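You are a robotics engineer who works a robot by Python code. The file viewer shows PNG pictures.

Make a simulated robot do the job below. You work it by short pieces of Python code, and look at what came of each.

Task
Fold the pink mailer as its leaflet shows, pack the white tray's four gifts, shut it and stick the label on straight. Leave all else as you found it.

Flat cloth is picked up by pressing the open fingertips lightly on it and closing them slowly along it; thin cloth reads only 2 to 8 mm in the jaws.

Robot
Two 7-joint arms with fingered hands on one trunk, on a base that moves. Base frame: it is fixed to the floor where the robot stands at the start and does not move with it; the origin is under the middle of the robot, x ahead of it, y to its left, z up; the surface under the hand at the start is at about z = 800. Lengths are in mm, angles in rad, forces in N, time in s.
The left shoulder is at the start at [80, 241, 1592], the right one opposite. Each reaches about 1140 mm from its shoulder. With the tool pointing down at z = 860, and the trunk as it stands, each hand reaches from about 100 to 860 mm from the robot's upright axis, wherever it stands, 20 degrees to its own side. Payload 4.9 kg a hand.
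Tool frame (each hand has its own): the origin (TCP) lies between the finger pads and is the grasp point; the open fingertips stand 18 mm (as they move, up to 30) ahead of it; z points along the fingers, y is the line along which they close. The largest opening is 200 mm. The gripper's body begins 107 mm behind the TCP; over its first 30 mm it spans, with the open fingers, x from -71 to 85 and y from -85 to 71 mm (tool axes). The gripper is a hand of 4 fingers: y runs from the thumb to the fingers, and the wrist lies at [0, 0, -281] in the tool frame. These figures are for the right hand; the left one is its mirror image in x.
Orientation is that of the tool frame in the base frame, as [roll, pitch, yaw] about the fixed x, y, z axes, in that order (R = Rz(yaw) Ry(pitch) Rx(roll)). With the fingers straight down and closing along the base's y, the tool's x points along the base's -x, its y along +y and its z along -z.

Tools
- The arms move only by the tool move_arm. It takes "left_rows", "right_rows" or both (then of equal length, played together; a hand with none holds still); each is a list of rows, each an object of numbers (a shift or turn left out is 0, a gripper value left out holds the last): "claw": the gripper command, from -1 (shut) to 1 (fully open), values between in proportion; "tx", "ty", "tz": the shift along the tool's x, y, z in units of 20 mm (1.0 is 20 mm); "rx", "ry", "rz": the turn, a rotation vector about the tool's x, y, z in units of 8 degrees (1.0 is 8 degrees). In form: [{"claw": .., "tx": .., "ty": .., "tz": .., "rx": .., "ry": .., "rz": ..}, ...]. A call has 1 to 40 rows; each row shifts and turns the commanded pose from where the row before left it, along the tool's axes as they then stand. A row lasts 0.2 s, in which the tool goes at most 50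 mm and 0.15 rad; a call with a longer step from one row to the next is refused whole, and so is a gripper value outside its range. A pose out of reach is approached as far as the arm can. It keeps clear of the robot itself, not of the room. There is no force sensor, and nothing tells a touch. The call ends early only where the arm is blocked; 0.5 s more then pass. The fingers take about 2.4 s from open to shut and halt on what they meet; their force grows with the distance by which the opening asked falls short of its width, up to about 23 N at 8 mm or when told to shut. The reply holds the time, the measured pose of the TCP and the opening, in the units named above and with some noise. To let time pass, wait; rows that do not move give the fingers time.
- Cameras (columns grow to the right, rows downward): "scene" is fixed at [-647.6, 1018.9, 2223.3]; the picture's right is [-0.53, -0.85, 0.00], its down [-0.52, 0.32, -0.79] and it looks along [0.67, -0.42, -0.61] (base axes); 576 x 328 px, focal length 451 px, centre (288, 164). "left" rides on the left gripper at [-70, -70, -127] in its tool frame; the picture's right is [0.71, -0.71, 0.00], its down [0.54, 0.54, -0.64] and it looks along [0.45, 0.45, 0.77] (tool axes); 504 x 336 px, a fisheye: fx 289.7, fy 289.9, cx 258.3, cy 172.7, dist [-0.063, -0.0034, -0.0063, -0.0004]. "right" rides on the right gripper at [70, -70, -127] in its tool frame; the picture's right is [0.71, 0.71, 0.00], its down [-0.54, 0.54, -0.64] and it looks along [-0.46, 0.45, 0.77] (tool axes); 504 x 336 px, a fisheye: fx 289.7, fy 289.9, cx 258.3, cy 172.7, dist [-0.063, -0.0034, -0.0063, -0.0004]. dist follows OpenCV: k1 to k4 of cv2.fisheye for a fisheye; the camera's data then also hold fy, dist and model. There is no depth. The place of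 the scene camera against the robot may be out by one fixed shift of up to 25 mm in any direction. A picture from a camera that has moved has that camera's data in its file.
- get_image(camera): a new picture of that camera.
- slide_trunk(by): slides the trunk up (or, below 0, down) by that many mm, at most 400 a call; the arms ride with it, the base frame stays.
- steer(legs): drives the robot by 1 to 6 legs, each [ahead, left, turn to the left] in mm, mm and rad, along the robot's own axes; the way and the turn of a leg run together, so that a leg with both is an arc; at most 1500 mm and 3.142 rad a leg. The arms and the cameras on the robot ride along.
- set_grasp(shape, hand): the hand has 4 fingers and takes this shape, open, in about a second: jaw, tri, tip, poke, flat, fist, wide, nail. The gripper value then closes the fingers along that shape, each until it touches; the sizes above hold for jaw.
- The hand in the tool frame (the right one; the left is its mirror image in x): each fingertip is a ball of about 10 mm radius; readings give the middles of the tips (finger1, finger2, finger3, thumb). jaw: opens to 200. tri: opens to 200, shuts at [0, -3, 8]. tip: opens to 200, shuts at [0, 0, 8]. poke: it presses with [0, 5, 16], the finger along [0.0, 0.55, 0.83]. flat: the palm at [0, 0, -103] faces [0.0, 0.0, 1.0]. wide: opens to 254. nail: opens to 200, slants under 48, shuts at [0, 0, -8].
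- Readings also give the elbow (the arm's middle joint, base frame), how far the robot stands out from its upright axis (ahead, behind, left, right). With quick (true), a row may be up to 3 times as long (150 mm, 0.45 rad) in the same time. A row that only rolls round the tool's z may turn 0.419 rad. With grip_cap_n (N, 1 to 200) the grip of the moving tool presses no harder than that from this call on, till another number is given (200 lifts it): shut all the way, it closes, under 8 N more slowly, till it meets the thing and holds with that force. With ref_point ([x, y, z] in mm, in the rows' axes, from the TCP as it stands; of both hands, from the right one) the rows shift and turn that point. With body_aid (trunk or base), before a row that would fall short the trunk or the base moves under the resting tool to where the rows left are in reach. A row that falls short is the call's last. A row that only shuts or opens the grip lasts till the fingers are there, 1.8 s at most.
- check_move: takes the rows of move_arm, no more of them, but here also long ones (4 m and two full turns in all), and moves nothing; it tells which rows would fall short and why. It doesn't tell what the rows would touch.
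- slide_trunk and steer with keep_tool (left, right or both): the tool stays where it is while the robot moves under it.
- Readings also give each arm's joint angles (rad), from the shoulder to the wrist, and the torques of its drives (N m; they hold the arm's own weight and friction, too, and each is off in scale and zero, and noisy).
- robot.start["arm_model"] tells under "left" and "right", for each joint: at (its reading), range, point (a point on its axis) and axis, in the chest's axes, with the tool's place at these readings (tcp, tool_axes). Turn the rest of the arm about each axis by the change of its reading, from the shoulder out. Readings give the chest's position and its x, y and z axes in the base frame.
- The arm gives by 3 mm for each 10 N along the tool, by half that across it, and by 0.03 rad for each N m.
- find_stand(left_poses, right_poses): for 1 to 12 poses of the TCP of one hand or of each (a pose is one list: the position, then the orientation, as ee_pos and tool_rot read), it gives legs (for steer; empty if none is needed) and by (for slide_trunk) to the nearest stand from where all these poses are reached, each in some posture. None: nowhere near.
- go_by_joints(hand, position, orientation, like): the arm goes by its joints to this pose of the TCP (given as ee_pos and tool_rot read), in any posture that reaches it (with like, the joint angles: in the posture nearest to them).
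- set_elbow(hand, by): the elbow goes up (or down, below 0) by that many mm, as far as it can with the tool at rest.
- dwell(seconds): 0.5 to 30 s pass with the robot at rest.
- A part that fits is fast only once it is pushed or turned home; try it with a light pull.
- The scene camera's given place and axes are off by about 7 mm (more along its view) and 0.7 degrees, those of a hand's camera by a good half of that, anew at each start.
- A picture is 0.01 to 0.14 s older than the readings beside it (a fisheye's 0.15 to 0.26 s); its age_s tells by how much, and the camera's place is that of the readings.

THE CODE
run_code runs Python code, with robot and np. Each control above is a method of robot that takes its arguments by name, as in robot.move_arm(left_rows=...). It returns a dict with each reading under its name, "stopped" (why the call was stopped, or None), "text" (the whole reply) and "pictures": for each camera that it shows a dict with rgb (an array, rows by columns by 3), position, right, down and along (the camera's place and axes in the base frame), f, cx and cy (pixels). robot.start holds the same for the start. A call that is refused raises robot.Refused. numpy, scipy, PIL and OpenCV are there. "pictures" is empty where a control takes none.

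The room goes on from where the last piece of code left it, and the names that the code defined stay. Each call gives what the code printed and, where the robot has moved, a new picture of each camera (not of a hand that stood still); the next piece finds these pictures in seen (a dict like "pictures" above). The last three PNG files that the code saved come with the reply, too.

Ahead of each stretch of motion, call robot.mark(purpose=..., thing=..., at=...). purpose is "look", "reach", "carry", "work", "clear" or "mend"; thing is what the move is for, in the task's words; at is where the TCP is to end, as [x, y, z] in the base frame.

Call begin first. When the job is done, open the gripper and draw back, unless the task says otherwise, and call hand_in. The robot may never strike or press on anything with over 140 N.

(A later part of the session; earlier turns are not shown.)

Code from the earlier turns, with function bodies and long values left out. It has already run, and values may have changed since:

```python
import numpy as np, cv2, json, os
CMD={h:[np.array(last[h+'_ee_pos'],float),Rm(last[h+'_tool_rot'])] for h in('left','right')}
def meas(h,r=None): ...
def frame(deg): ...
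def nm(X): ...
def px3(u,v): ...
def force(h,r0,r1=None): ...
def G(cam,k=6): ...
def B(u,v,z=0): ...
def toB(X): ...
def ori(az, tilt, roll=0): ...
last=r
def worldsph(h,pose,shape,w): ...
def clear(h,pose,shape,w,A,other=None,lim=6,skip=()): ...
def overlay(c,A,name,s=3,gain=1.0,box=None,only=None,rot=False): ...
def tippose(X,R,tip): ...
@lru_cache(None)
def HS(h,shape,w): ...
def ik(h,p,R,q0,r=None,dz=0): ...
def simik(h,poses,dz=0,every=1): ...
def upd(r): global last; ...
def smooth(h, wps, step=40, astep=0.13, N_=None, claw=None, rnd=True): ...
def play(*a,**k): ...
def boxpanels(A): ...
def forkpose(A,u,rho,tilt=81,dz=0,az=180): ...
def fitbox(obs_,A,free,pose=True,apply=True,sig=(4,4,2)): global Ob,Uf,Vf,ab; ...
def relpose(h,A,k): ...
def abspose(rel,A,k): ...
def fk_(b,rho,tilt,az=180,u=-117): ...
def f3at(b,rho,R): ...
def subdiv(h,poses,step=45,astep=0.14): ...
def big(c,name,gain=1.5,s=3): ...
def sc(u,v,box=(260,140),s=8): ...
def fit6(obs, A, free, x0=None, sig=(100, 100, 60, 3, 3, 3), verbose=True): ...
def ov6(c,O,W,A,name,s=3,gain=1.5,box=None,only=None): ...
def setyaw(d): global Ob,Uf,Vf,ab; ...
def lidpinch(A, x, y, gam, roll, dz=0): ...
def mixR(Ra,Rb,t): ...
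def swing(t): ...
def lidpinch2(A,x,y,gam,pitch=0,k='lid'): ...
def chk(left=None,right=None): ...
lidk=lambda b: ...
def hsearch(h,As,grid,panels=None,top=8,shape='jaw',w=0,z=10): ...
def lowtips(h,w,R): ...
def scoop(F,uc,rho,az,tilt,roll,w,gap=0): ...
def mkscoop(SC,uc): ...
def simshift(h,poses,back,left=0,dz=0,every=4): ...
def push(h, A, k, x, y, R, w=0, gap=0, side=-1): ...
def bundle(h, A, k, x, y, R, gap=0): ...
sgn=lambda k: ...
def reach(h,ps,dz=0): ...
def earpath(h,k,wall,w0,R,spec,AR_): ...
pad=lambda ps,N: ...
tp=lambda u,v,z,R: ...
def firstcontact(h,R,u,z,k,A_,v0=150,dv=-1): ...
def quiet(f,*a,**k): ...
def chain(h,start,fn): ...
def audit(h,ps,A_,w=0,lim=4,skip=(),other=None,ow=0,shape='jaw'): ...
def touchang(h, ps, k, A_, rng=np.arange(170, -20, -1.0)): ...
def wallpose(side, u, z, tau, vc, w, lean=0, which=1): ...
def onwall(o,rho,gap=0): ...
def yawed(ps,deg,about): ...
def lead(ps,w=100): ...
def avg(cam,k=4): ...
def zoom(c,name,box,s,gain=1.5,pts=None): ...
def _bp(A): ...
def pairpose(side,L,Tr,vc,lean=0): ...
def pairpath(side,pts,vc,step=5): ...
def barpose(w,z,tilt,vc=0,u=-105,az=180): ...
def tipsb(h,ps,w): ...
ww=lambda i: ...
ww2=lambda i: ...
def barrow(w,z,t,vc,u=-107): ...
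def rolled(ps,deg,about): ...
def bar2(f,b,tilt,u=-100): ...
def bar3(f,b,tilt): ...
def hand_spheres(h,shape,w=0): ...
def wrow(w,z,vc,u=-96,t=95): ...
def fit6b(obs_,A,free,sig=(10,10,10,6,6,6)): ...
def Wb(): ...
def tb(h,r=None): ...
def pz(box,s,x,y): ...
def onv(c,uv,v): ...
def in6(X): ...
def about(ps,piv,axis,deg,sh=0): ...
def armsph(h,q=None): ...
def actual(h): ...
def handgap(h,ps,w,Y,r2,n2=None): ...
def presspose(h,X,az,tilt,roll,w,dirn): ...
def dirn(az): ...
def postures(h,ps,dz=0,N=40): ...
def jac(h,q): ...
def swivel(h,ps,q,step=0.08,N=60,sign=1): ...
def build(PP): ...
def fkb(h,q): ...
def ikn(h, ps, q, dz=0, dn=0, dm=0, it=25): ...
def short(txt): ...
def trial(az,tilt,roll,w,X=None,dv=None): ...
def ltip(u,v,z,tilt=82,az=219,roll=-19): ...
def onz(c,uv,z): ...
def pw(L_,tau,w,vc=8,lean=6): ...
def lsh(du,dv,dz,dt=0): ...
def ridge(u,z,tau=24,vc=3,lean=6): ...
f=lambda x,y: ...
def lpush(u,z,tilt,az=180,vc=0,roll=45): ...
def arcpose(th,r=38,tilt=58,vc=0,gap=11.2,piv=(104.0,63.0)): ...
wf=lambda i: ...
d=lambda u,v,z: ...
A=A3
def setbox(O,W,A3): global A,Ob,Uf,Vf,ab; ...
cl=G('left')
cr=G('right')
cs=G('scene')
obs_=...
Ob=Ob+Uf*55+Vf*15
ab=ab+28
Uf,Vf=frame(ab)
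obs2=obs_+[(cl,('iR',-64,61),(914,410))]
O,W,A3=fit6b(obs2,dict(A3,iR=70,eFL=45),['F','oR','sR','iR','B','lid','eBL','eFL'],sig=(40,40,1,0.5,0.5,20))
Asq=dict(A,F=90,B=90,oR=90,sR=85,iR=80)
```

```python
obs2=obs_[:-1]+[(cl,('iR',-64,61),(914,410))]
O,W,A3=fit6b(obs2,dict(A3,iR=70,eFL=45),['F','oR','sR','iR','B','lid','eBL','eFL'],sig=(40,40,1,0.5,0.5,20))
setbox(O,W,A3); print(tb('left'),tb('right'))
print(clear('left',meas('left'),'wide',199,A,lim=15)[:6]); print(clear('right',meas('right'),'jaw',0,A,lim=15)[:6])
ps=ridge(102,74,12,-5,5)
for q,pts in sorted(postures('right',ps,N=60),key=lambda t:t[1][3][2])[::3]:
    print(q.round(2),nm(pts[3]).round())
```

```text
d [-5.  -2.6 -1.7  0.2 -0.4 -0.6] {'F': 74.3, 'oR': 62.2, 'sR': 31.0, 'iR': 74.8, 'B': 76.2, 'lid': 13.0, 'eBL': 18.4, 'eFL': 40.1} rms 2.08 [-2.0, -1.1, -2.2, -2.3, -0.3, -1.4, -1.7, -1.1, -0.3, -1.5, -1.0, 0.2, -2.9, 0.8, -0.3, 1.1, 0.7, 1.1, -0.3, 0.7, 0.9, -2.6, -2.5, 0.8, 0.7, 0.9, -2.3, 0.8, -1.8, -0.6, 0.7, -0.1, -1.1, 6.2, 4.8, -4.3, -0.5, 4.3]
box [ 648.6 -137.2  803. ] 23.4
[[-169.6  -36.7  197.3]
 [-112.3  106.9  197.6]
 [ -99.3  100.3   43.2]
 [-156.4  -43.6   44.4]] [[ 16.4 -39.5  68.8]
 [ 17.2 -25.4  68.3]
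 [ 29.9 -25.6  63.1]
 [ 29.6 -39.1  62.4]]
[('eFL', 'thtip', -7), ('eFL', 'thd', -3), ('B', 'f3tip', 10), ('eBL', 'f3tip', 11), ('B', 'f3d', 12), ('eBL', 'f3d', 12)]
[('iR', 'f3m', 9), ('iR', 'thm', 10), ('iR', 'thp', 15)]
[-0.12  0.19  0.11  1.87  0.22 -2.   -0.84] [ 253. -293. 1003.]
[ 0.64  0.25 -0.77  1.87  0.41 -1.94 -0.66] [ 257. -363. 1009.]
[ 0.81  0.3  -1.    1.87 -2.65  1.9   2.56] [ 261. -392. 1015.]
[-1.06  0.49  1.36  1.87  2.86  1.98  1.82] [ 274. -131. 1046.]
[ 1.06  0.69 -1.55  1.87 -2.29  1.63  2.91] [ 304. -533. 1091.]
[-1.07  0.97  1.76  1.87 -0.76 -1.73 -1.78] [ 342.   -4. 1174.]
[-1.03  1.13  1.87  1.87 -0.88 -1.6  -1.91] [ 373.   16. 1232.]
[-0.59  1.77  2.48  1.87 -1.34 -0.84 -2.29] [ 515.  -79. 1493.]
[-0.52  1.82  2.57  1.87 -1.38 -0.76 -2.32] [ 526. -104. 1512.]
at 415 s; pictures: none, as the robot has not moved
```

```python
obs2=obs_[:-3]+[(cl,('iR',-64,61),(914,410))]
O,W,A3=fit6b(obs2,dict(A3,iR=70,eFL=38),['F','oR','sR','iR','B','lid','eBL'],sig=(40,40,1,0.5,0.5,20))
setbox(O,W,A3); print(tb('left'))
def ltips(w):
    P,names=HS('left','wide',int(round(w))); return np.array([P[names.index(k),:3] for k in ('f1tip','f2tip','f3tip','thtip')])
p0,R0_=CMD['left']; f3=toB(p0+R0_@ltips(199)[2]); print(f3)
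R1_=ori(180,95,45); pathL=[]; ws=[]
for t,w_,f in [(0,215,(-100,101,41)),(0,232,(-101,102,38)),(0.05,248,(-102,102,35)),(0.15,254,(-102,102,33)),(0.35,254,(-101,102,32)),(0.55,254,(-99,101,32)),(0.75,254,(-96,100,32)),(0.9,254,(-93,100,32)),(1,254,(-90,99,32))]:
    R=mixR(R0_,R1_,t); pathL.append(tippose(B(*f),R,ltips(w_)[2])+((1,) if not pathL else ())); ws.append(w_)
for q,w_ in zip(pathL,ws): print(toB(q[0]).round(),toB(q[0]+q[1]@ltips(w_)[3]).round(),clear('left',q[:2],'wide',w_,A,lim=10)[:4])
pr,Rr=CMD['right']
pathR=smooth('right',[(pr+d(-3,0,32),Rr),ridge(75,112,20,-20,8),ridge(105,108,16,-15,8)],step=22,N_=9)
audit('right',pathR,A,lim=8)
print(short(chk(left=pathL,right=pathR[:9])),len(pathR)); simik('right',pathR,every=4)
```

```text
d [-0.6 -0.2 -1.2 -0.5 -0.1 -0.2] {'F': 75.4, 'oR': 61.7, 'sR': 32.6, 'iR': 73.0, 'B': 76.7, 'lid': 13.0, 'eBL': 18.6} rms 1.45 [-0.7, -0.5, -1.3, -1.9, 0.1, -1.9, -0.9, 0.4, -0.4, -1.4, -0.9, 0.3, -2.4, 0.3, -0.6, 1.3, 0.2, 1.2, 0.6, 0.3, 0.5, -3.3, -1.7, 0.4, 0.4, 1.0, -2.4, 0.8, -2.1, -0.6, -0.0, 0.0, -0.5, 4.5]
box [ 648.3 -136.7  803. ] 23.2
[[-168.9  -37.   197.3]
 [-112.1  106.8  197.6]
 [ -99.   100.3   43.2]
 [-155.7  -43.9   44.4]]
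[-100.42686902  101.98551553   43.        ]
[-142.   28.  123.] [-162.  -53.   41.] [('eFL', 'thtip', 3), ('eFL', 'thd', 4)]
[-141.   22.  127.] [-167.  -63.   38.] []
[-137.   14.  130.] [-169.  -75.   35.] []
[-132.   10.  130.] [-164.  -82.   33.] []
[-124.    8.  129.] [-149.  -86.   32.] []
[-115.    5.  129.] [-132.  -90.   32.] [('B', 'f3d', 10), ('eBL', 'f3d', 10), ('eBL', 'f3m', 10)]
[-105.    4.  129.] [-114.  -93.   32.] [('F', 'thtip', 6), ('eFL', 'thd', 6), ('eFL', 'thtip', 6), ('eBL', 'f3d', 6)]
[-96.   3. 129.] [-100.  -94.   32.] [('F', 'thd', 0), ('eFL', 'thd', 0), ('eFL', 'thm', 2), ('eBL', 'f3p', 2)]
[-89.   2. 129.] [-90. -95.  32.] [('F', 'thd', -3), ('eFL', 'thm', -3), ('eFL', 'thd', -3), ('eBL', 'f3p', -3)]
every row is in reach 9
0 [-1.    0.13  1.02  1.98  0.34 -1.95 -0.72] 0.0 0.0 elbow [ 203. -256.  994.] wrist [ 587. -285. 1148.]
4 [-0.78  0.18  0.84  2.    0.29 -2.01 -0.82] 11.5 2.4 elbow [ 230. -249. 1000.] wrist [ 600. -297. 1182.]
8 [-0.35  0.18  0.42  1.97  0.26 -2.01 -0.9 ] 12.7 2.6 elbow [ 248. -279. 1002.] wrist [ 616. -321. 1189.]
at 415 s; pictures: scene
```

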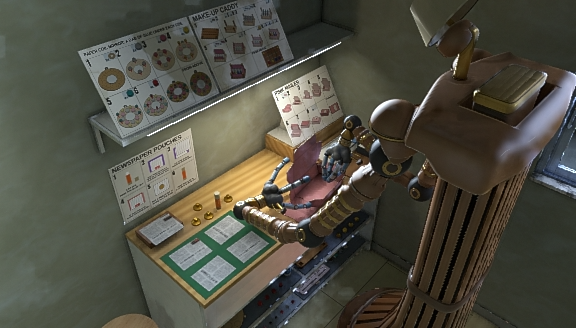

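```python
for tau,lean,u,vc in [(20,8,-5,-8),(14,8,0,-8),(14,12,0,-4),(10,10,10,-5),(10,6,10,-8),(14,8,5,-2)]:
    ps=ridge(u+7,10,tau,vc,lean); q,e,ea,pts=ik('right',*ps,last['right_joint angles'])
    print(tau,lean,u,vc,q.round(2),round(e),clear('right',ps,'jaw',0,A,lim=10,skip=('base',),other=('left',barpose(199,43,95,0,-92),'jaw',199))[:3],clear('right',ps,'jaw',0,dict(A,F=90,B=90),lim=5,skip=('base',))[:2])
for w_,u in ((254,-104),(236,-98),(220,-94),(200,-92)):
  for z in (24,32,42):
    print(w_,u,z,clear('left',barpose(w_,z,95,0,u),'wide',w_,A if w_>230 else dict(A,F=90-(w_-200)*.45,B=90-(w_-200)*.45),lim=8)[:4])
```

```text
20 8 -5 -8 [-1.02  0.15  0.97  1.8   0.25 -1.78 -0.85] 0 [('table', 'thtip', -1), ('iR', 'thp', 6)] [('table', 'thtip', -1), ('lid', 'palm', 3)]
14 8 0 -8 [-1.04  0.15  0.94  1.82  0.14 -1.78 -0.82] 0 [('table', 'thtip', -1)] [('table', 'thtip', -1), ('lid', 'palm', 3)]
14 12 0 -4 [-1.07  0.09  0.94  1.85  0.18 -1.7  -0.79] 0 [('table', 'thtip', -1)] [('table', 'thtip', -1)]
10 10 10 -5 [-1.06  0.12  0.92  1.84  0.08 -1.75 -0.8 ] 0 [('table', 'thtip', -1), ('iR', 'thp', 8)] [('table', 'thtip', -1), ('lid', 'palm', 5)]
10 6 10 -8 [-1.03  0.18  0.92  1.8   0.04 -1.82 -0.83] 0 [('table', 'thtip', -1), ('iR', 'thp', 9)] [('lid', 'palm', -3), ('table', 'thtip', -1)]
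14 8 5 -2 [-1.02  0.17  0.94  1.81  0.12 -1.78 -0.84] 0 [('table', 'thtip', -1), ('iR', 'thp', 7)] [('lid', 'palm', -3), ('table', 'thtip', -1)]
254 -104 24 [('eBL', 'f3p', 1), ('eBL', 'f3m', 4), ('eBL', 'f3d', 6), ('F', 'thd', 7)]
254 -104 32 [('eBL', 'f3p', 1), ('eBL', 'f3m', 2), ('eBL', 'f3d', 4), ('F', 'thd', 5)]
254 -104 42 [('eBL', 'f3m', 0), ('eBL', 'f3d', 2), ('F', 'thd', 3), ('eFL', 'thd', 3)]
236 -98 24 [('eBL', 'f3p', -4), ('eBL', 'f3m', -1), ('F', 'thd', 0), ('eFL', 'thd', 0)]
236 -98 32 [('eBL', 'f3p', -5), ('eBL', 'f3m', -2), ('F', 'thd', -1), ('eFL', 'thd', -1)]
236 -98 42 [('eBL', 'f3m', -5), ('F', 'thd', -4), ('eFL', 'thd', -4), ('B', 'f3d', -3)]
220 -94 24 [('eBL', 'f3p', -7), ('eBL', 'f3m', -4), ('dL', 'f2m', -3), ('F', 'thd', -2)]
220 -94 32 [('eBL', 'f3p', -7), ('eBL', 'f3m', -5), ('F', 'thd', -3), ('eFL', 'thd', -3)]
220 -94 42 [('eBL', 'f3m', -7), ('eBL', 'f3p', -6), ('F', 'thd', -4), ('eFL', 'thd', -4)]
200 -92 24 [('F', 'thd', -3), ('eFL', 'thd', -3), ('B', 'f3d', -3), ('eBL', 'f3p', -3)]
200 -92 32 [('F', 'thd', -3), ('eFL', 'thd', -3), ('B', 'f3d', -3), ('eBL', 'f3p', -3)]
200 -92 42 [('F', 'thd', -3), ('eFL', 'thd', -3), ('B', 'f3d', -3), ('eBL', 'f3d', -3)]
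at 415 s; pictures: none, as the robot has not moved
```

```python
pathL=[]; ws=[]
for t,w_,f in [(0,215,(-100,101,41)),(0,232,(-101,102,38)),(0.03,248,(-102,102,35)),(0.1,254,(-103,102,32)),(0.3,254,(-104,102,30)),(0.5,254,(-104,101,29)),(0.7,254,(-104,100,28)),(0.88,254,(-103,99,28)),(1,254,(-102,98,28))]:
    R=mixR(R0_,R1_,t); pathL.append(tippose(B(*f),R,ltips(w_)[2])+((1,) if not pathL else ())); ws.append(w_)
pin=ridge(5,8,14,-6,11)
pathR=smooth('right',[ridge(10,35,18,-14,10),ridge(5,14,14,-6,11)],step=18,N_=4)+[pin]
audit('right',pathR,A,lim=6,skip=('base','table')); print(len(pathR),short(chk(left=pathL,right=pathR+[pin]*(9-len(pathR)))))
robot.mark(purpose='mend',thing='pink mailer: pin it and grip the front and back walls',at=[float(x) for x in pathL[-1][0]])
r0=last; r=play(left=pathL,right=pathR); print(tb('left'),tb('right'),force('right',r0))
cl=G('left'); overlay(cl,A,'a.png',s=3,gain=1.6)
```

```text
5 every row is in reach
  >> left joints allow a turn about the tool's z of: [2.094, -3.84]
  >> right joints allow a turn about the tool's z of: [5.411, -2.269]
left [621.  127.5 929. ] err [-1.6 -2.   0.7] [-0.2 -0.1 -0. ] w 253.4 wide q [ 0.94  0.04 -0.84  1.44  1.7  -1.53 -0.9 ]
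right [652.7  34.5 823.2] err [-1.7  1.9  2.9] [-0.2 -0.1  0.1] w 0.0 jaw q [-1.06  0.11  0.92  1.85  0.16 -1.72 -0.79]
t 417.7 stopped None
[[-118.2  -98.1  221.6]
 [-117.7   95.9  222.6]
 [ -99.8   97.    28. ]
 [-103.   -97.3   28.5]] [[-12.5 -14.5  12.7]
 [-13.2  -0.3  13.3]
 [  0.2   1.1  10.5]
 [ -0.5 -11.6  10.9]] [-6.1 -3.9 15. ]
at 418 s; pictures: scene, right, left, a.png
```

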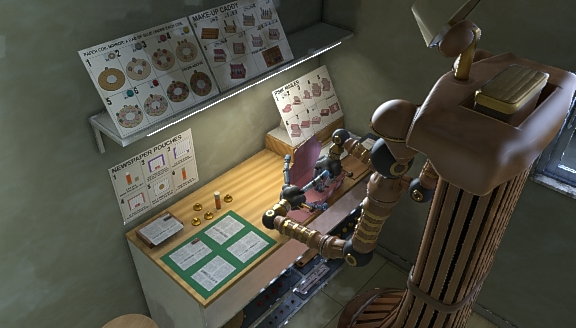

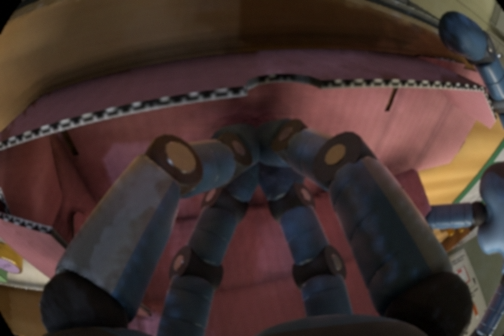

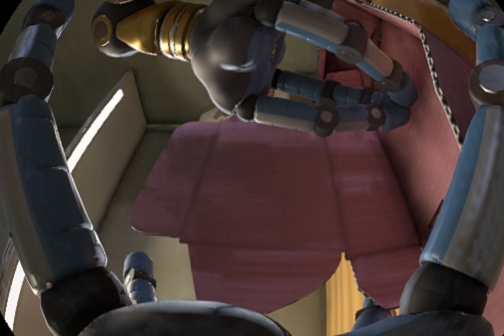

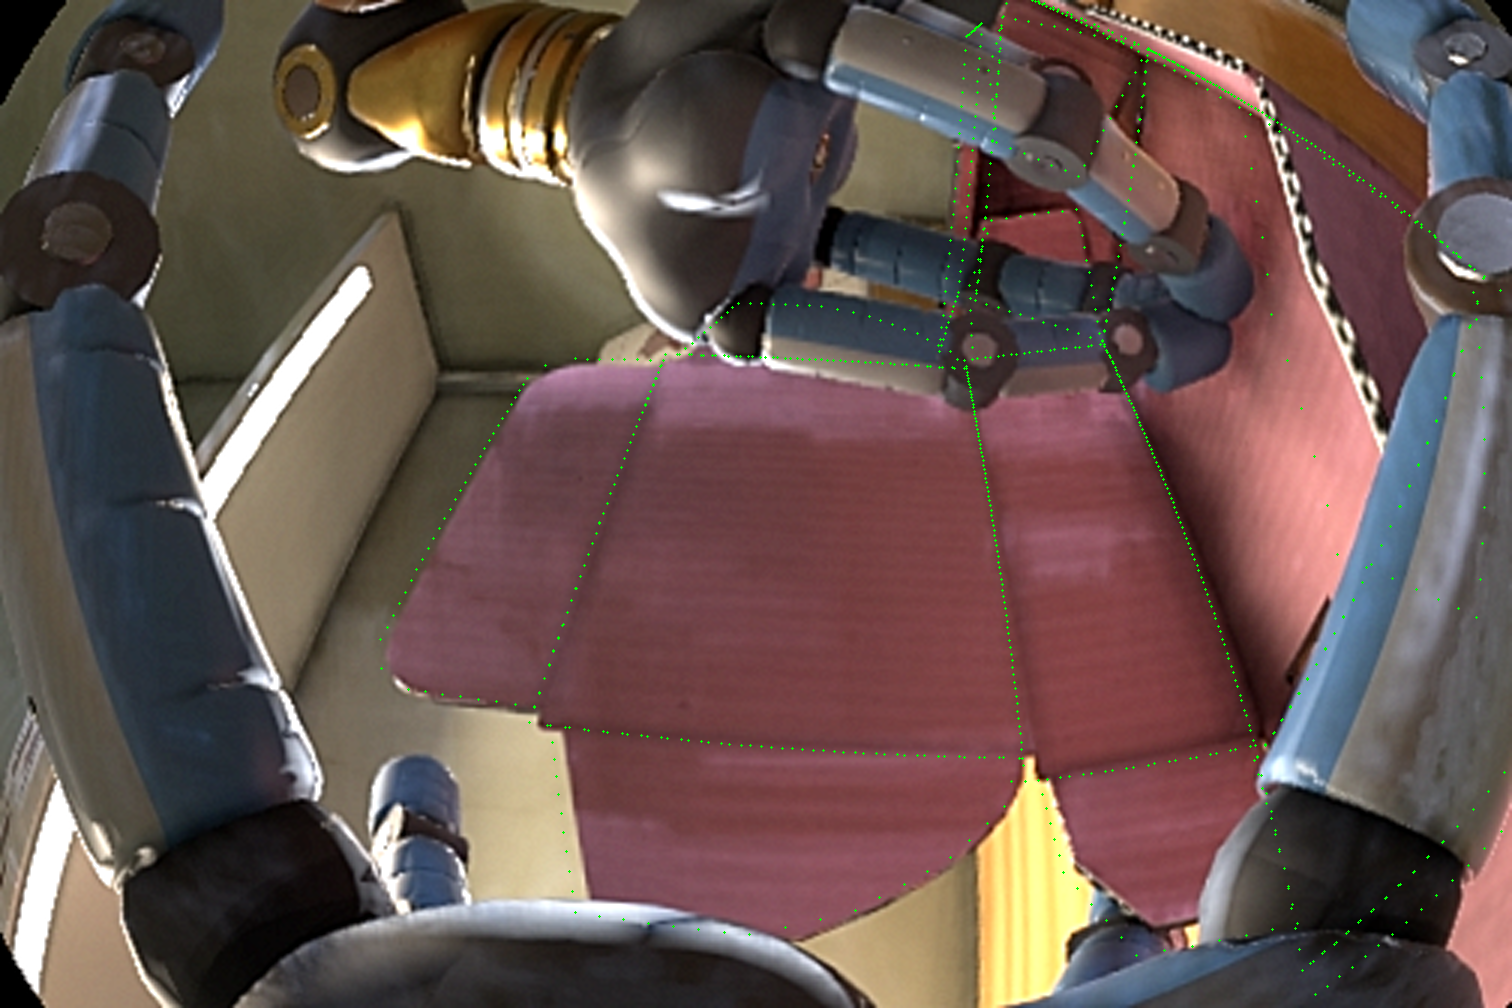

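```python
pathL=[]
for w_,z,u in ((245,30,-100),(236,33,-98),(228,36,-96),(221,38,-95),(215,40,-94),(210,41,-94),(205,42,-94),(201,42,-94)): pathL.append(barpose(w_,z,95,1.5,u)+(w_/127-1,))
pathL+=[pathL[-1][:2]]*2
robot.mark(purpose='work',thing='pink mailer: stand the front and back walls upright',at=[float(x) for x in pathL[-1][0]])
r=play(left=pathL); print(tb('left'),tb('right'),force('right',r0))
cl=G('left'); cr=G('right'); zoom(cl,'a.png',(0,0,504,336),3,1.6); zoom(cr,'b.png',(0,0,504,336),3,1.8)
```

```text
>> left joints allow a turn about the tool's z of: [2.094, -3.84]
left [619.4 133.9 922.5] err [-0.8 -2.2  0.3] [ 0.   0.3 -0.4] w 182.9 wide q [ 0.94  0.05 -0.84  1.42  1.7  -1.55 -0.91]
right [653.2  34.8 823.2] err [-1.2  2.2  2.9] [-0.3 -0.   0.2] w 0.0 jaw q [-1.06  0.11  0.92  1.84  0.16 -1.73 -0.79]
t 425.6 stopped None
[[-108.4  -71.7  192.3]
 [-107.4   73.7  192.8]
 [ -93.    77.2   43.7]
 [ -92.6  -74.7   46.7]] [[-12.6 -13.9  12.7]
 [-13.3   0.2  13.3]
 [  0.1   1.7  10.5]
 [ -0.6 -11.   10.9]] [-3.7 -3.3 14.3]
at 428 s; pictures: scene, left, a.png, b.png
```

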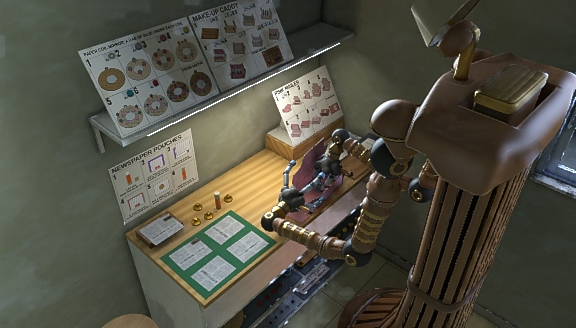

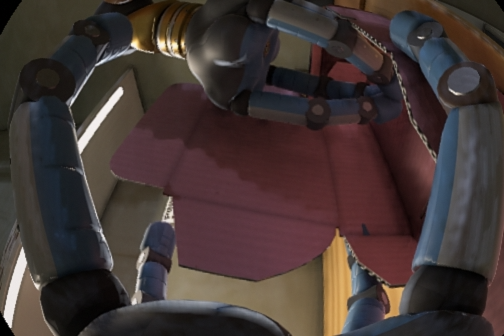

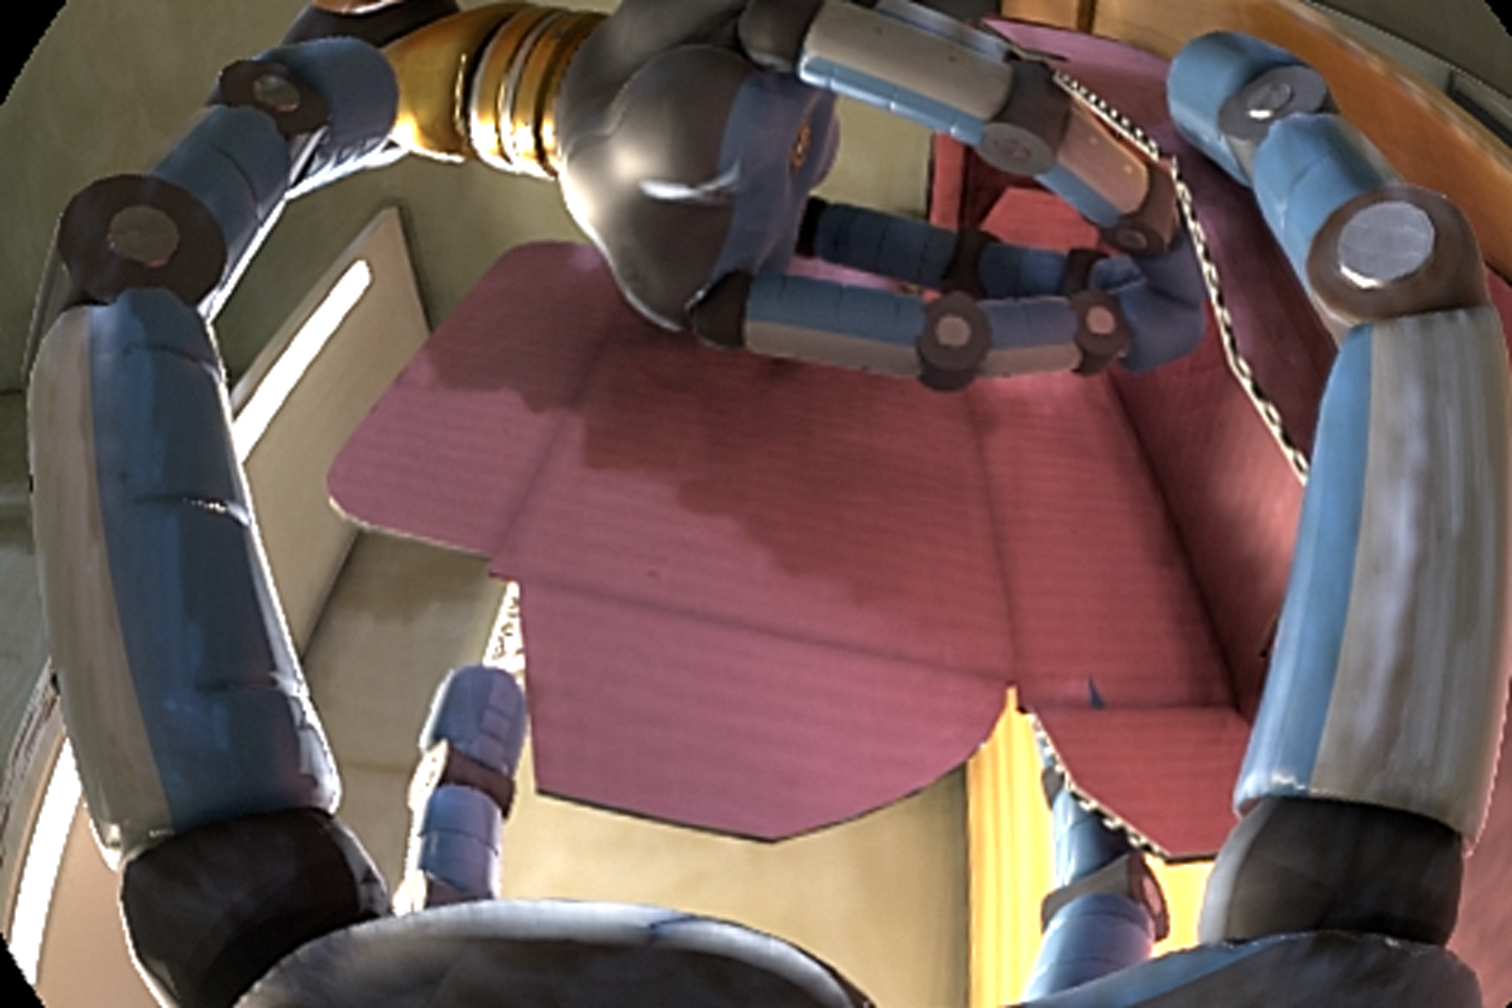

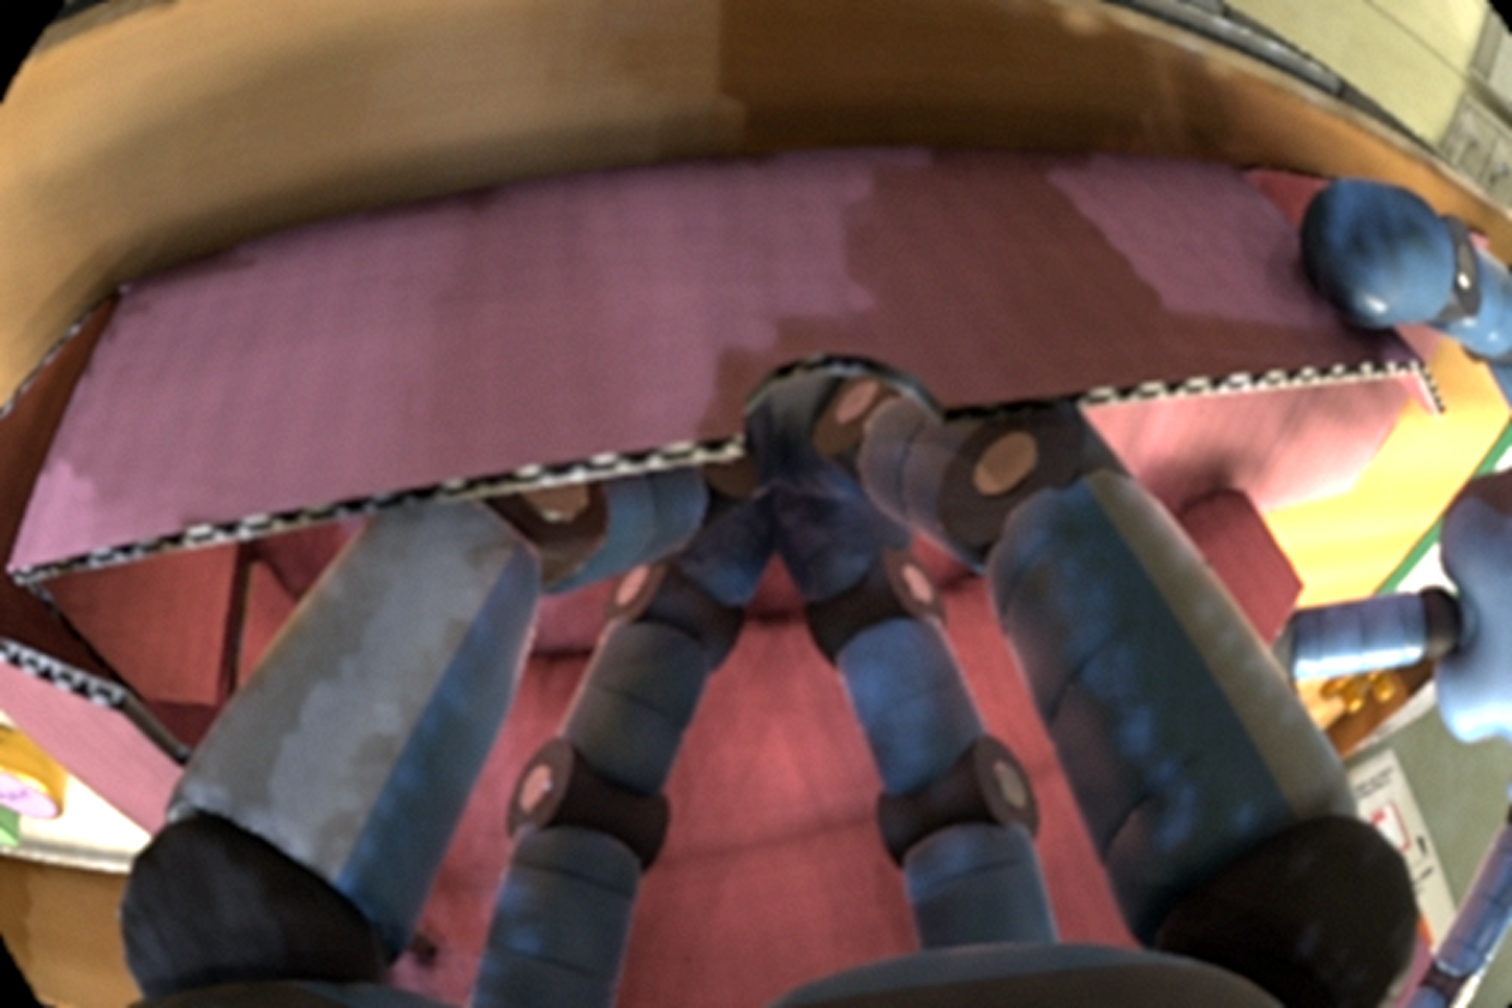

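```python
obs_=[(cr,('base',109.5,-67.5),(122,290)),(cr,('F',-106,63.5),(15,577)),(cr,('F',106,63.5),(1420,366)),(cr,('base',-109.5,-67.5),(1245,172)),
(cl,('lid',-98.5,0),(1012,685)),(cl,('lid',-98.5,130),(490,573)),(cl,('base',-106,67.5),(1237,706)),(cl,('F',-106,63.5),(975,18)),(cl,('dL',105,53),(537,792))]
O,W,A3=fit6b(obs_,dict(A,F=94,B=92),['F','B','lid'],sig=(10,10,2,2,2,5))
ov6(cl,O,W,A3,'a.png',s=3,gain=1.6); ov6(cr,O,W,A3,'b.png',s=3,gain=1.6,only=['F','base','oR','iR','sR','eFR'])
```

```text
d [ 1.4  1.1 -1.5 -0.6 -0.3  0. ] {'F': 89.4, 'B': 92.6, 'lid': 10.3} rms 0.87 [-0.9, -1.2, -0.7, -0.1, 0.9, 0.1, -1.1, -0.9, 0.3, 0.2, 0.6, 0.5, -0.7, 2.1, -1.1, 0.7, -0.4, -1.0]
at 428 s; pictures: a.png, b.png
```

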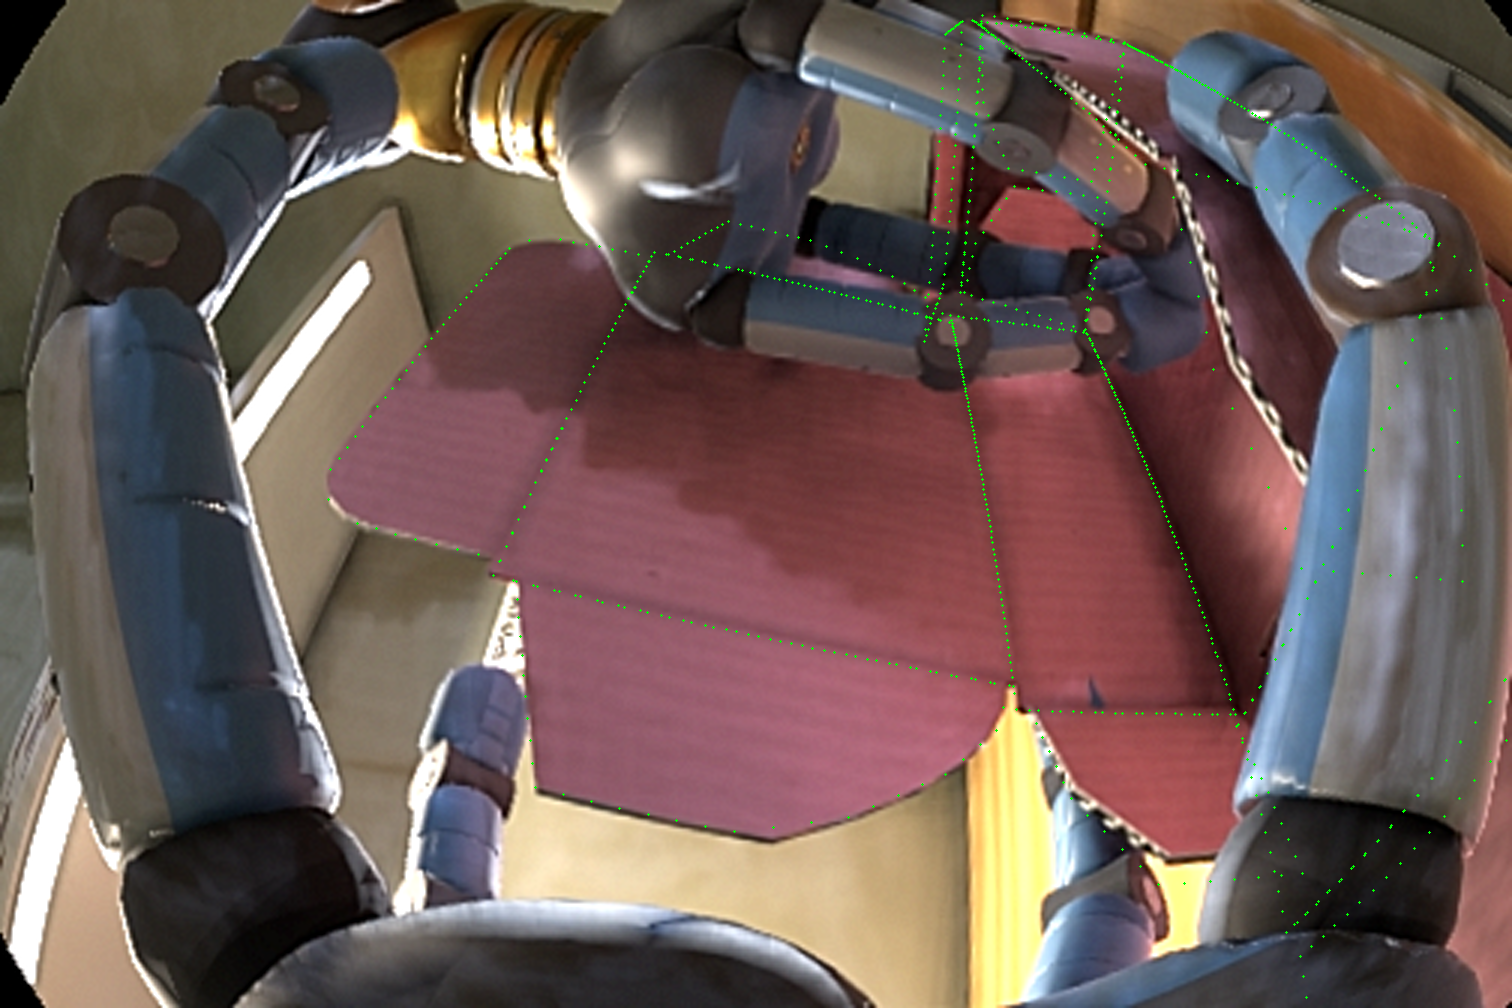

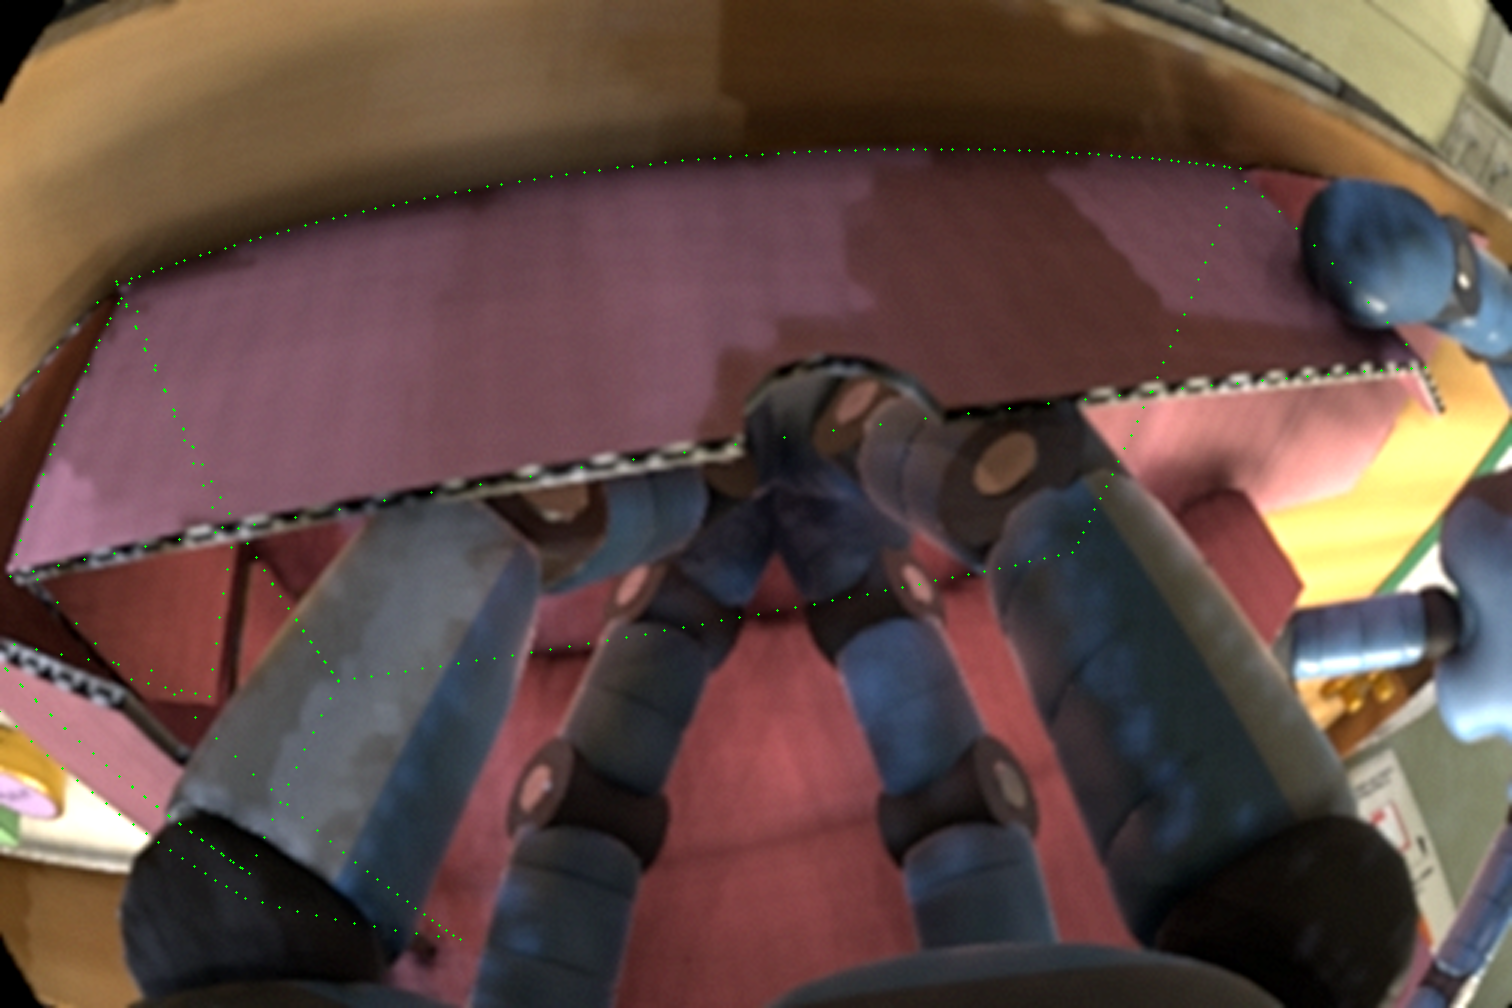

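```python
setbox(O,W,A3)
TAU,VC,LEAN=14,-14,6
pathR=smooth('right',[ridge(5,45,14,-20,11),ridge(35,95,14,-27,11),ridge(95,108,TAU,-22,9),ridge(139,92,TAU,VC,LEAN)],step=26)
Ae=dict(A,F=88,B=88,lid=12)
audit('right',pathR,Ae,lim=5,skip=('base','table'))
fut=[ridge(139,70,TAU,VC,LEAN),ridge(120,72,TAU,VC,LEAN),ridge(102,72,TAU,VC,LEAN),ridge(102,55,TAU,VC,LEAN)]
print(clear('right',fut[2],'jaw',0,dict(Ae,oR=90,sR=85),lim=8,skip=('sR','iR','oR','eFR','eBR')))
print(len(pathR),short(chk(right=pathR+fut)))
```

```text
box [ 649.5 -138.   803. ] 23.2
[]
8 every row is in reach
at 430 s; pictures: scene
```

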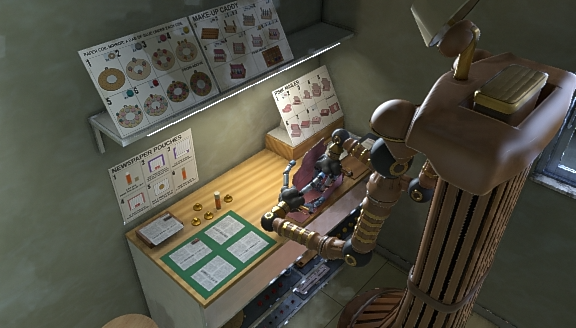

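```python
pl=tuple(CMD['left']); pr=tuple(CMD['right'])
robot.mark(purpose='reach',thing='pink mailer: right wall top',at=[float(x) for x in pathR[-1][0]])
r=play(left=[pl+(205/127-1,)],right=[pr,pr]+pathR); print(tb('left'),tb('right'))
cl=G('left'); cr=G('right'); zoom(cl,'a.png',(0,0,504,336),3,1.6); zoom(cr,'b.png',(0,0,504,336),3,1.6)
```

```text
>> left joints allow a turn about the tool's z of: [2.094, -3.84]
  >> right joints allow a turn about the tool's z of: [3.84, -2.269]
left [620.9 133.6 922. ] err [ 0.7 -2.5 -0.2] [-0.   0.1 -0.3] w 184.7 wide q [ 0.94  0.05 -0.83  1.42  1.7  -1.55 -0.91]
right [703.7 -93.1 902.8] err [ 1.5  1.2 -1.6] [-0.2  0.2  0.1] w 0.0 jaw q [ 0.37  0.2  -0.34  1.9   0.36 -2.01 -0.82]
t 439.3 stopped None
[[-109.3  -71.9  191.8]
 [-109.6   74.   193.3]
 [ -94.5   76.7   42.5]
 [ -94.3  -77.7   43.1]] [[123.4 -19.6  92.9]
 [122.7  -5.5  92.2]
 [136.1  -4.3  89.3]
 [137.3 -18.4  89.3]]
at 441 s; pictures: scene, right, a.png, b.png
```

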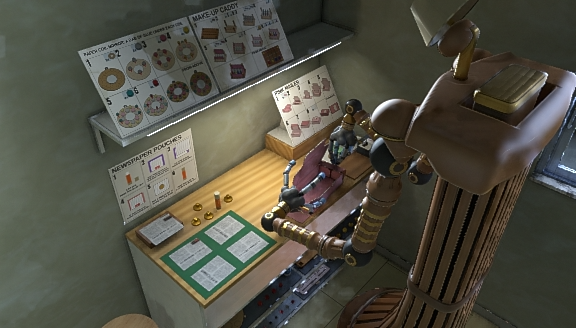

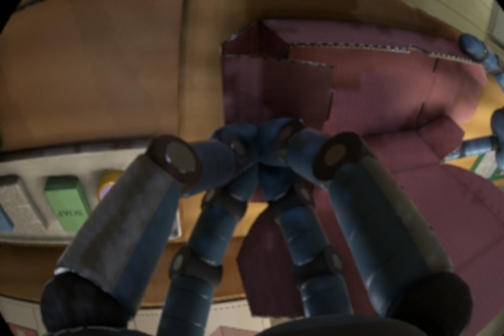

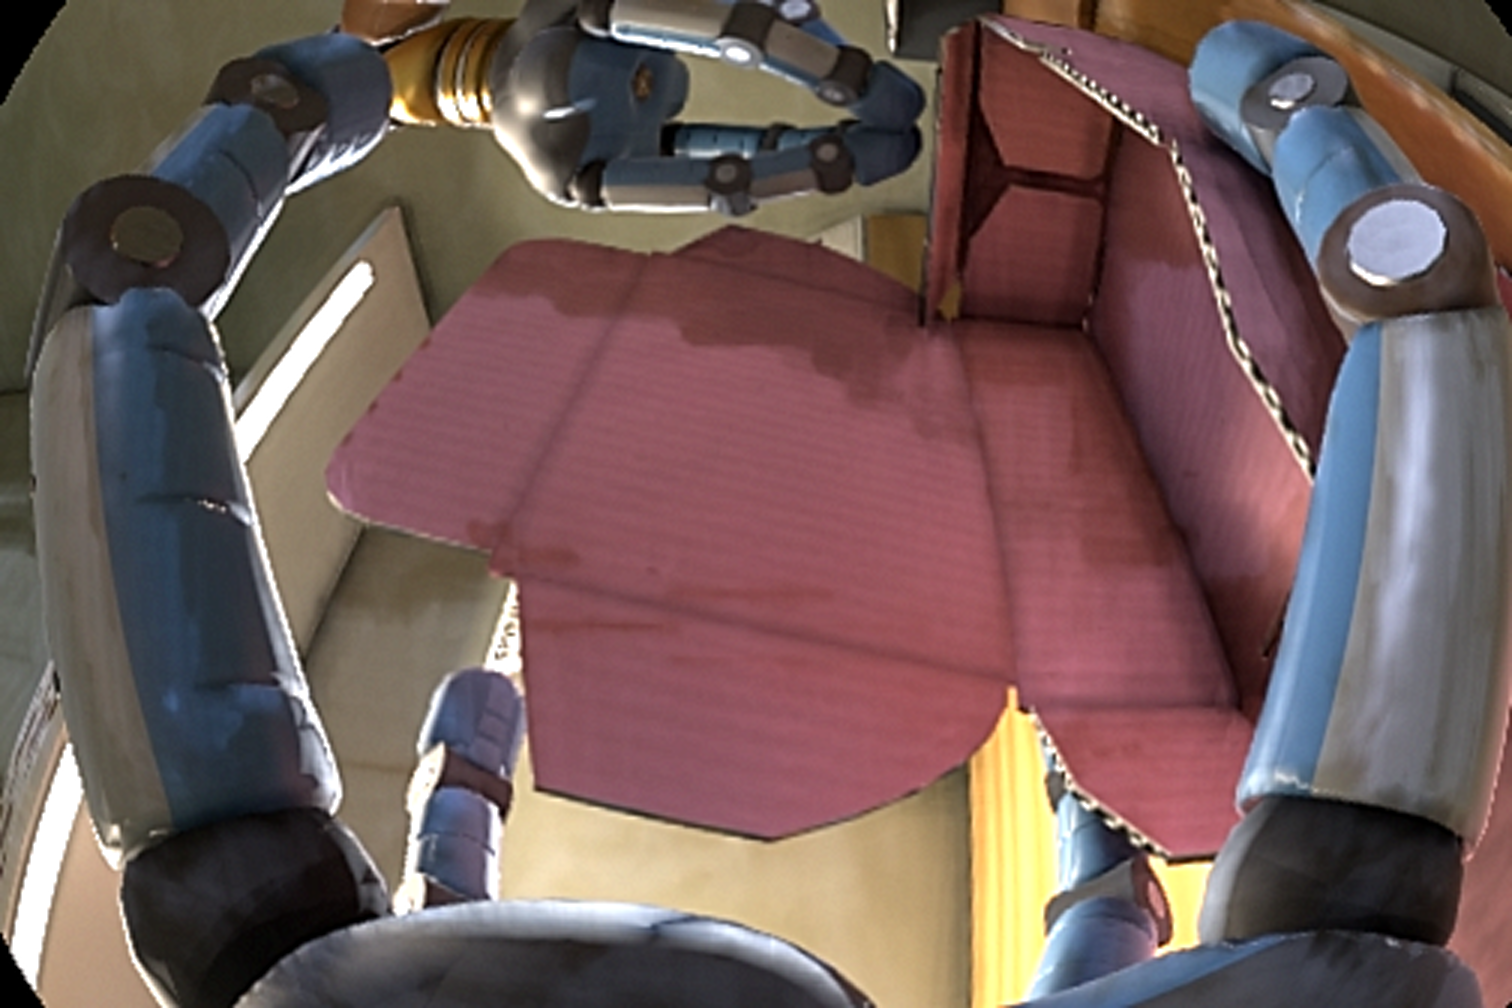

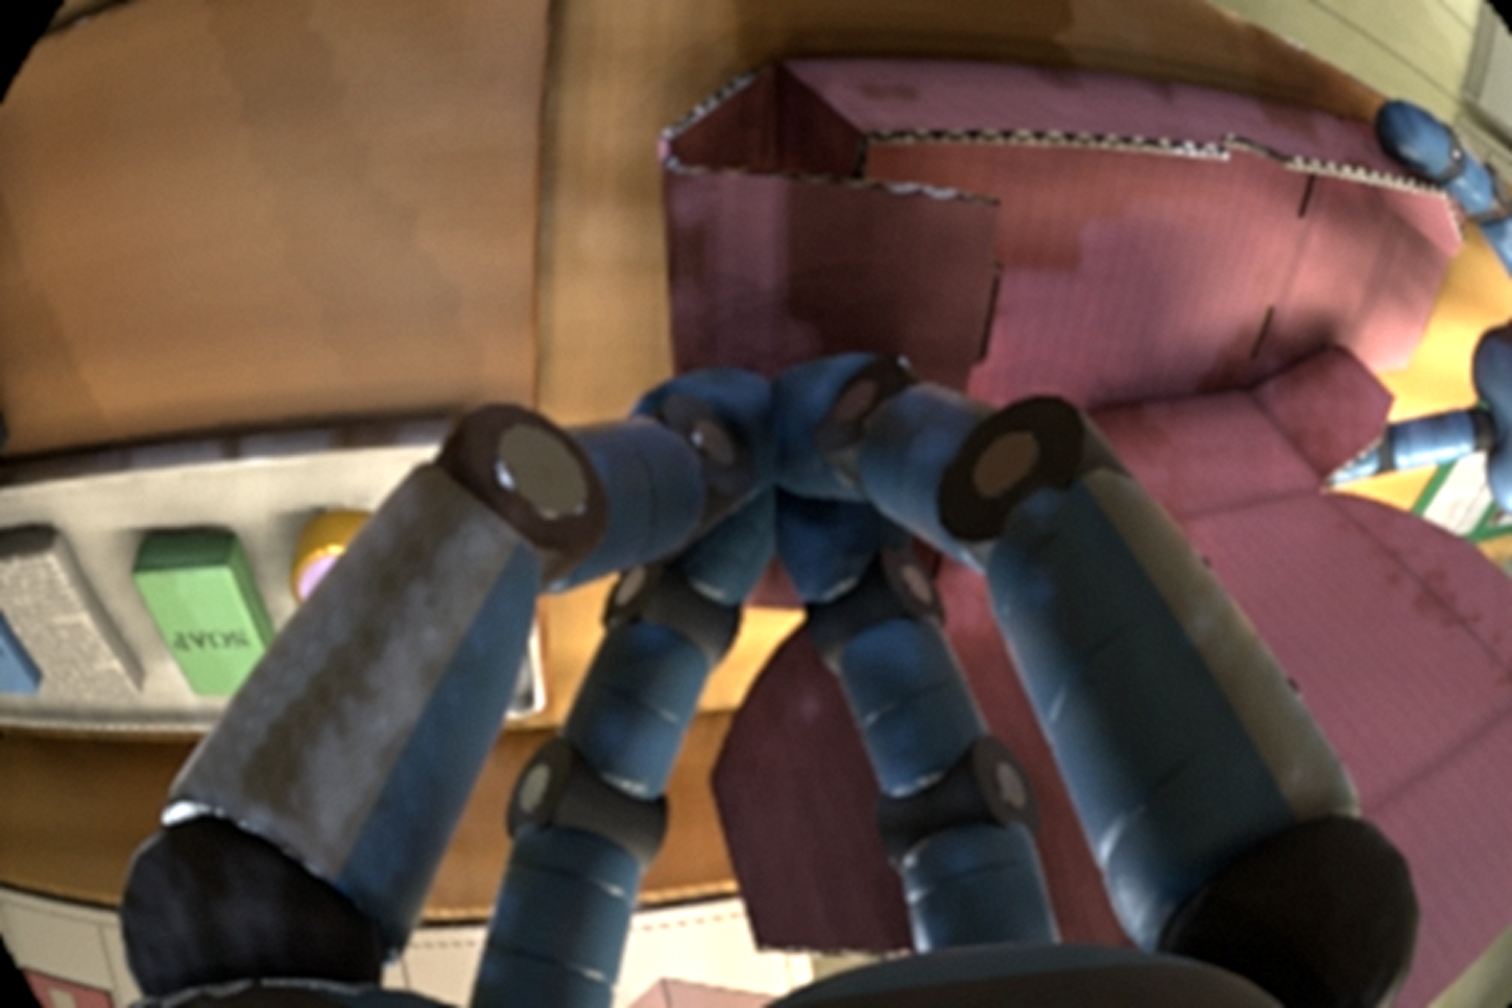

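```python
R2=cr
obs_=[(cr,('base',109.5,-67.5),(778,63)),(cr,('F',-106,63.5),(864,136)),(cr,('oR',68,62.5),(666,136)),(cr,('iR',64,0),(668,162)),(cr,('iR',64,61),(997,202)),
(cr,('base',-102.4,-21.5),(1303,215)),(cr,('base',-102.4,21.5),(1271,308)),(cr,('base',-102.4,49),(1254,358)),(cr,('lid',-98.5,0),(1320,490)),
(cl,('lid',-98.5,0),(1012,685)),(cl,('lid',-98.5,130),(490,572)),(cl,('base',-106,67.5),(1237,706)),(cl,('F',-106,63.5),(980,18)),(cl,('base',106,67.5),(1086,327)),(cl,('B',106,63.5),(960,318)),(cl,('iR',-64,61),(921,325))]
O,W,A3=fit6b(obs_,A,['F','B','lid','oR','sR','iR'],sig=(10,10,2,2,2,5))
ov6(cr,O,W,A3,'b.png',s=3,gain=1.6,only=['F','base','oR','iR','sR','eFR','B','dR'])
zoom(cr,'a.png',(200,10,350,140),7,2.2)
for uv in [(668,162),(670,260),(674,365)]: print(onz(cr,px3(*uv),63).round(1),onz(cr,px3(*uv),66).round(1))
print(boxpanels(A3)['iR'][0][:3,3],toB(cr['position']))
```

```text
d [-0.8 -2.6 -0.7 -1.5  0.9  0.2] {'F': 89.5, 'B': 92.6, 'lid': 10.5, 'oR': 58.3, 'sR': 21.6, 'iR': 81.5} rms 1.67 [-2.1, -2.7, 0.0, 0.0, -0.1, -1.5, -0.8, 0.3, -0.3, -2.0, -0.1, 0.2, 0.1, -1.8, -1.5, -0.8, -2.1, -0.7, -1.6, 0.8, -1.5, 0.1, -1.1, 3.3, -2.9, -0.1, 3.4, 2.3, -2.0, -1.3, -1.6, 3.0]
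[143.6 -65.8  63. ] [144. -67.  66.]
[143.8 -44.9  63. ] [144.2 -46.5  66. ]
[144.  -19.7  63. ] [144.4 -21.8  66. ]
[1.43795664e+02 7.61516717e-15 6.15656827e+01] [ 163.18843408 -124.65246065  210.460635  ]
at 441 s; pictures: b.png, a.png
```

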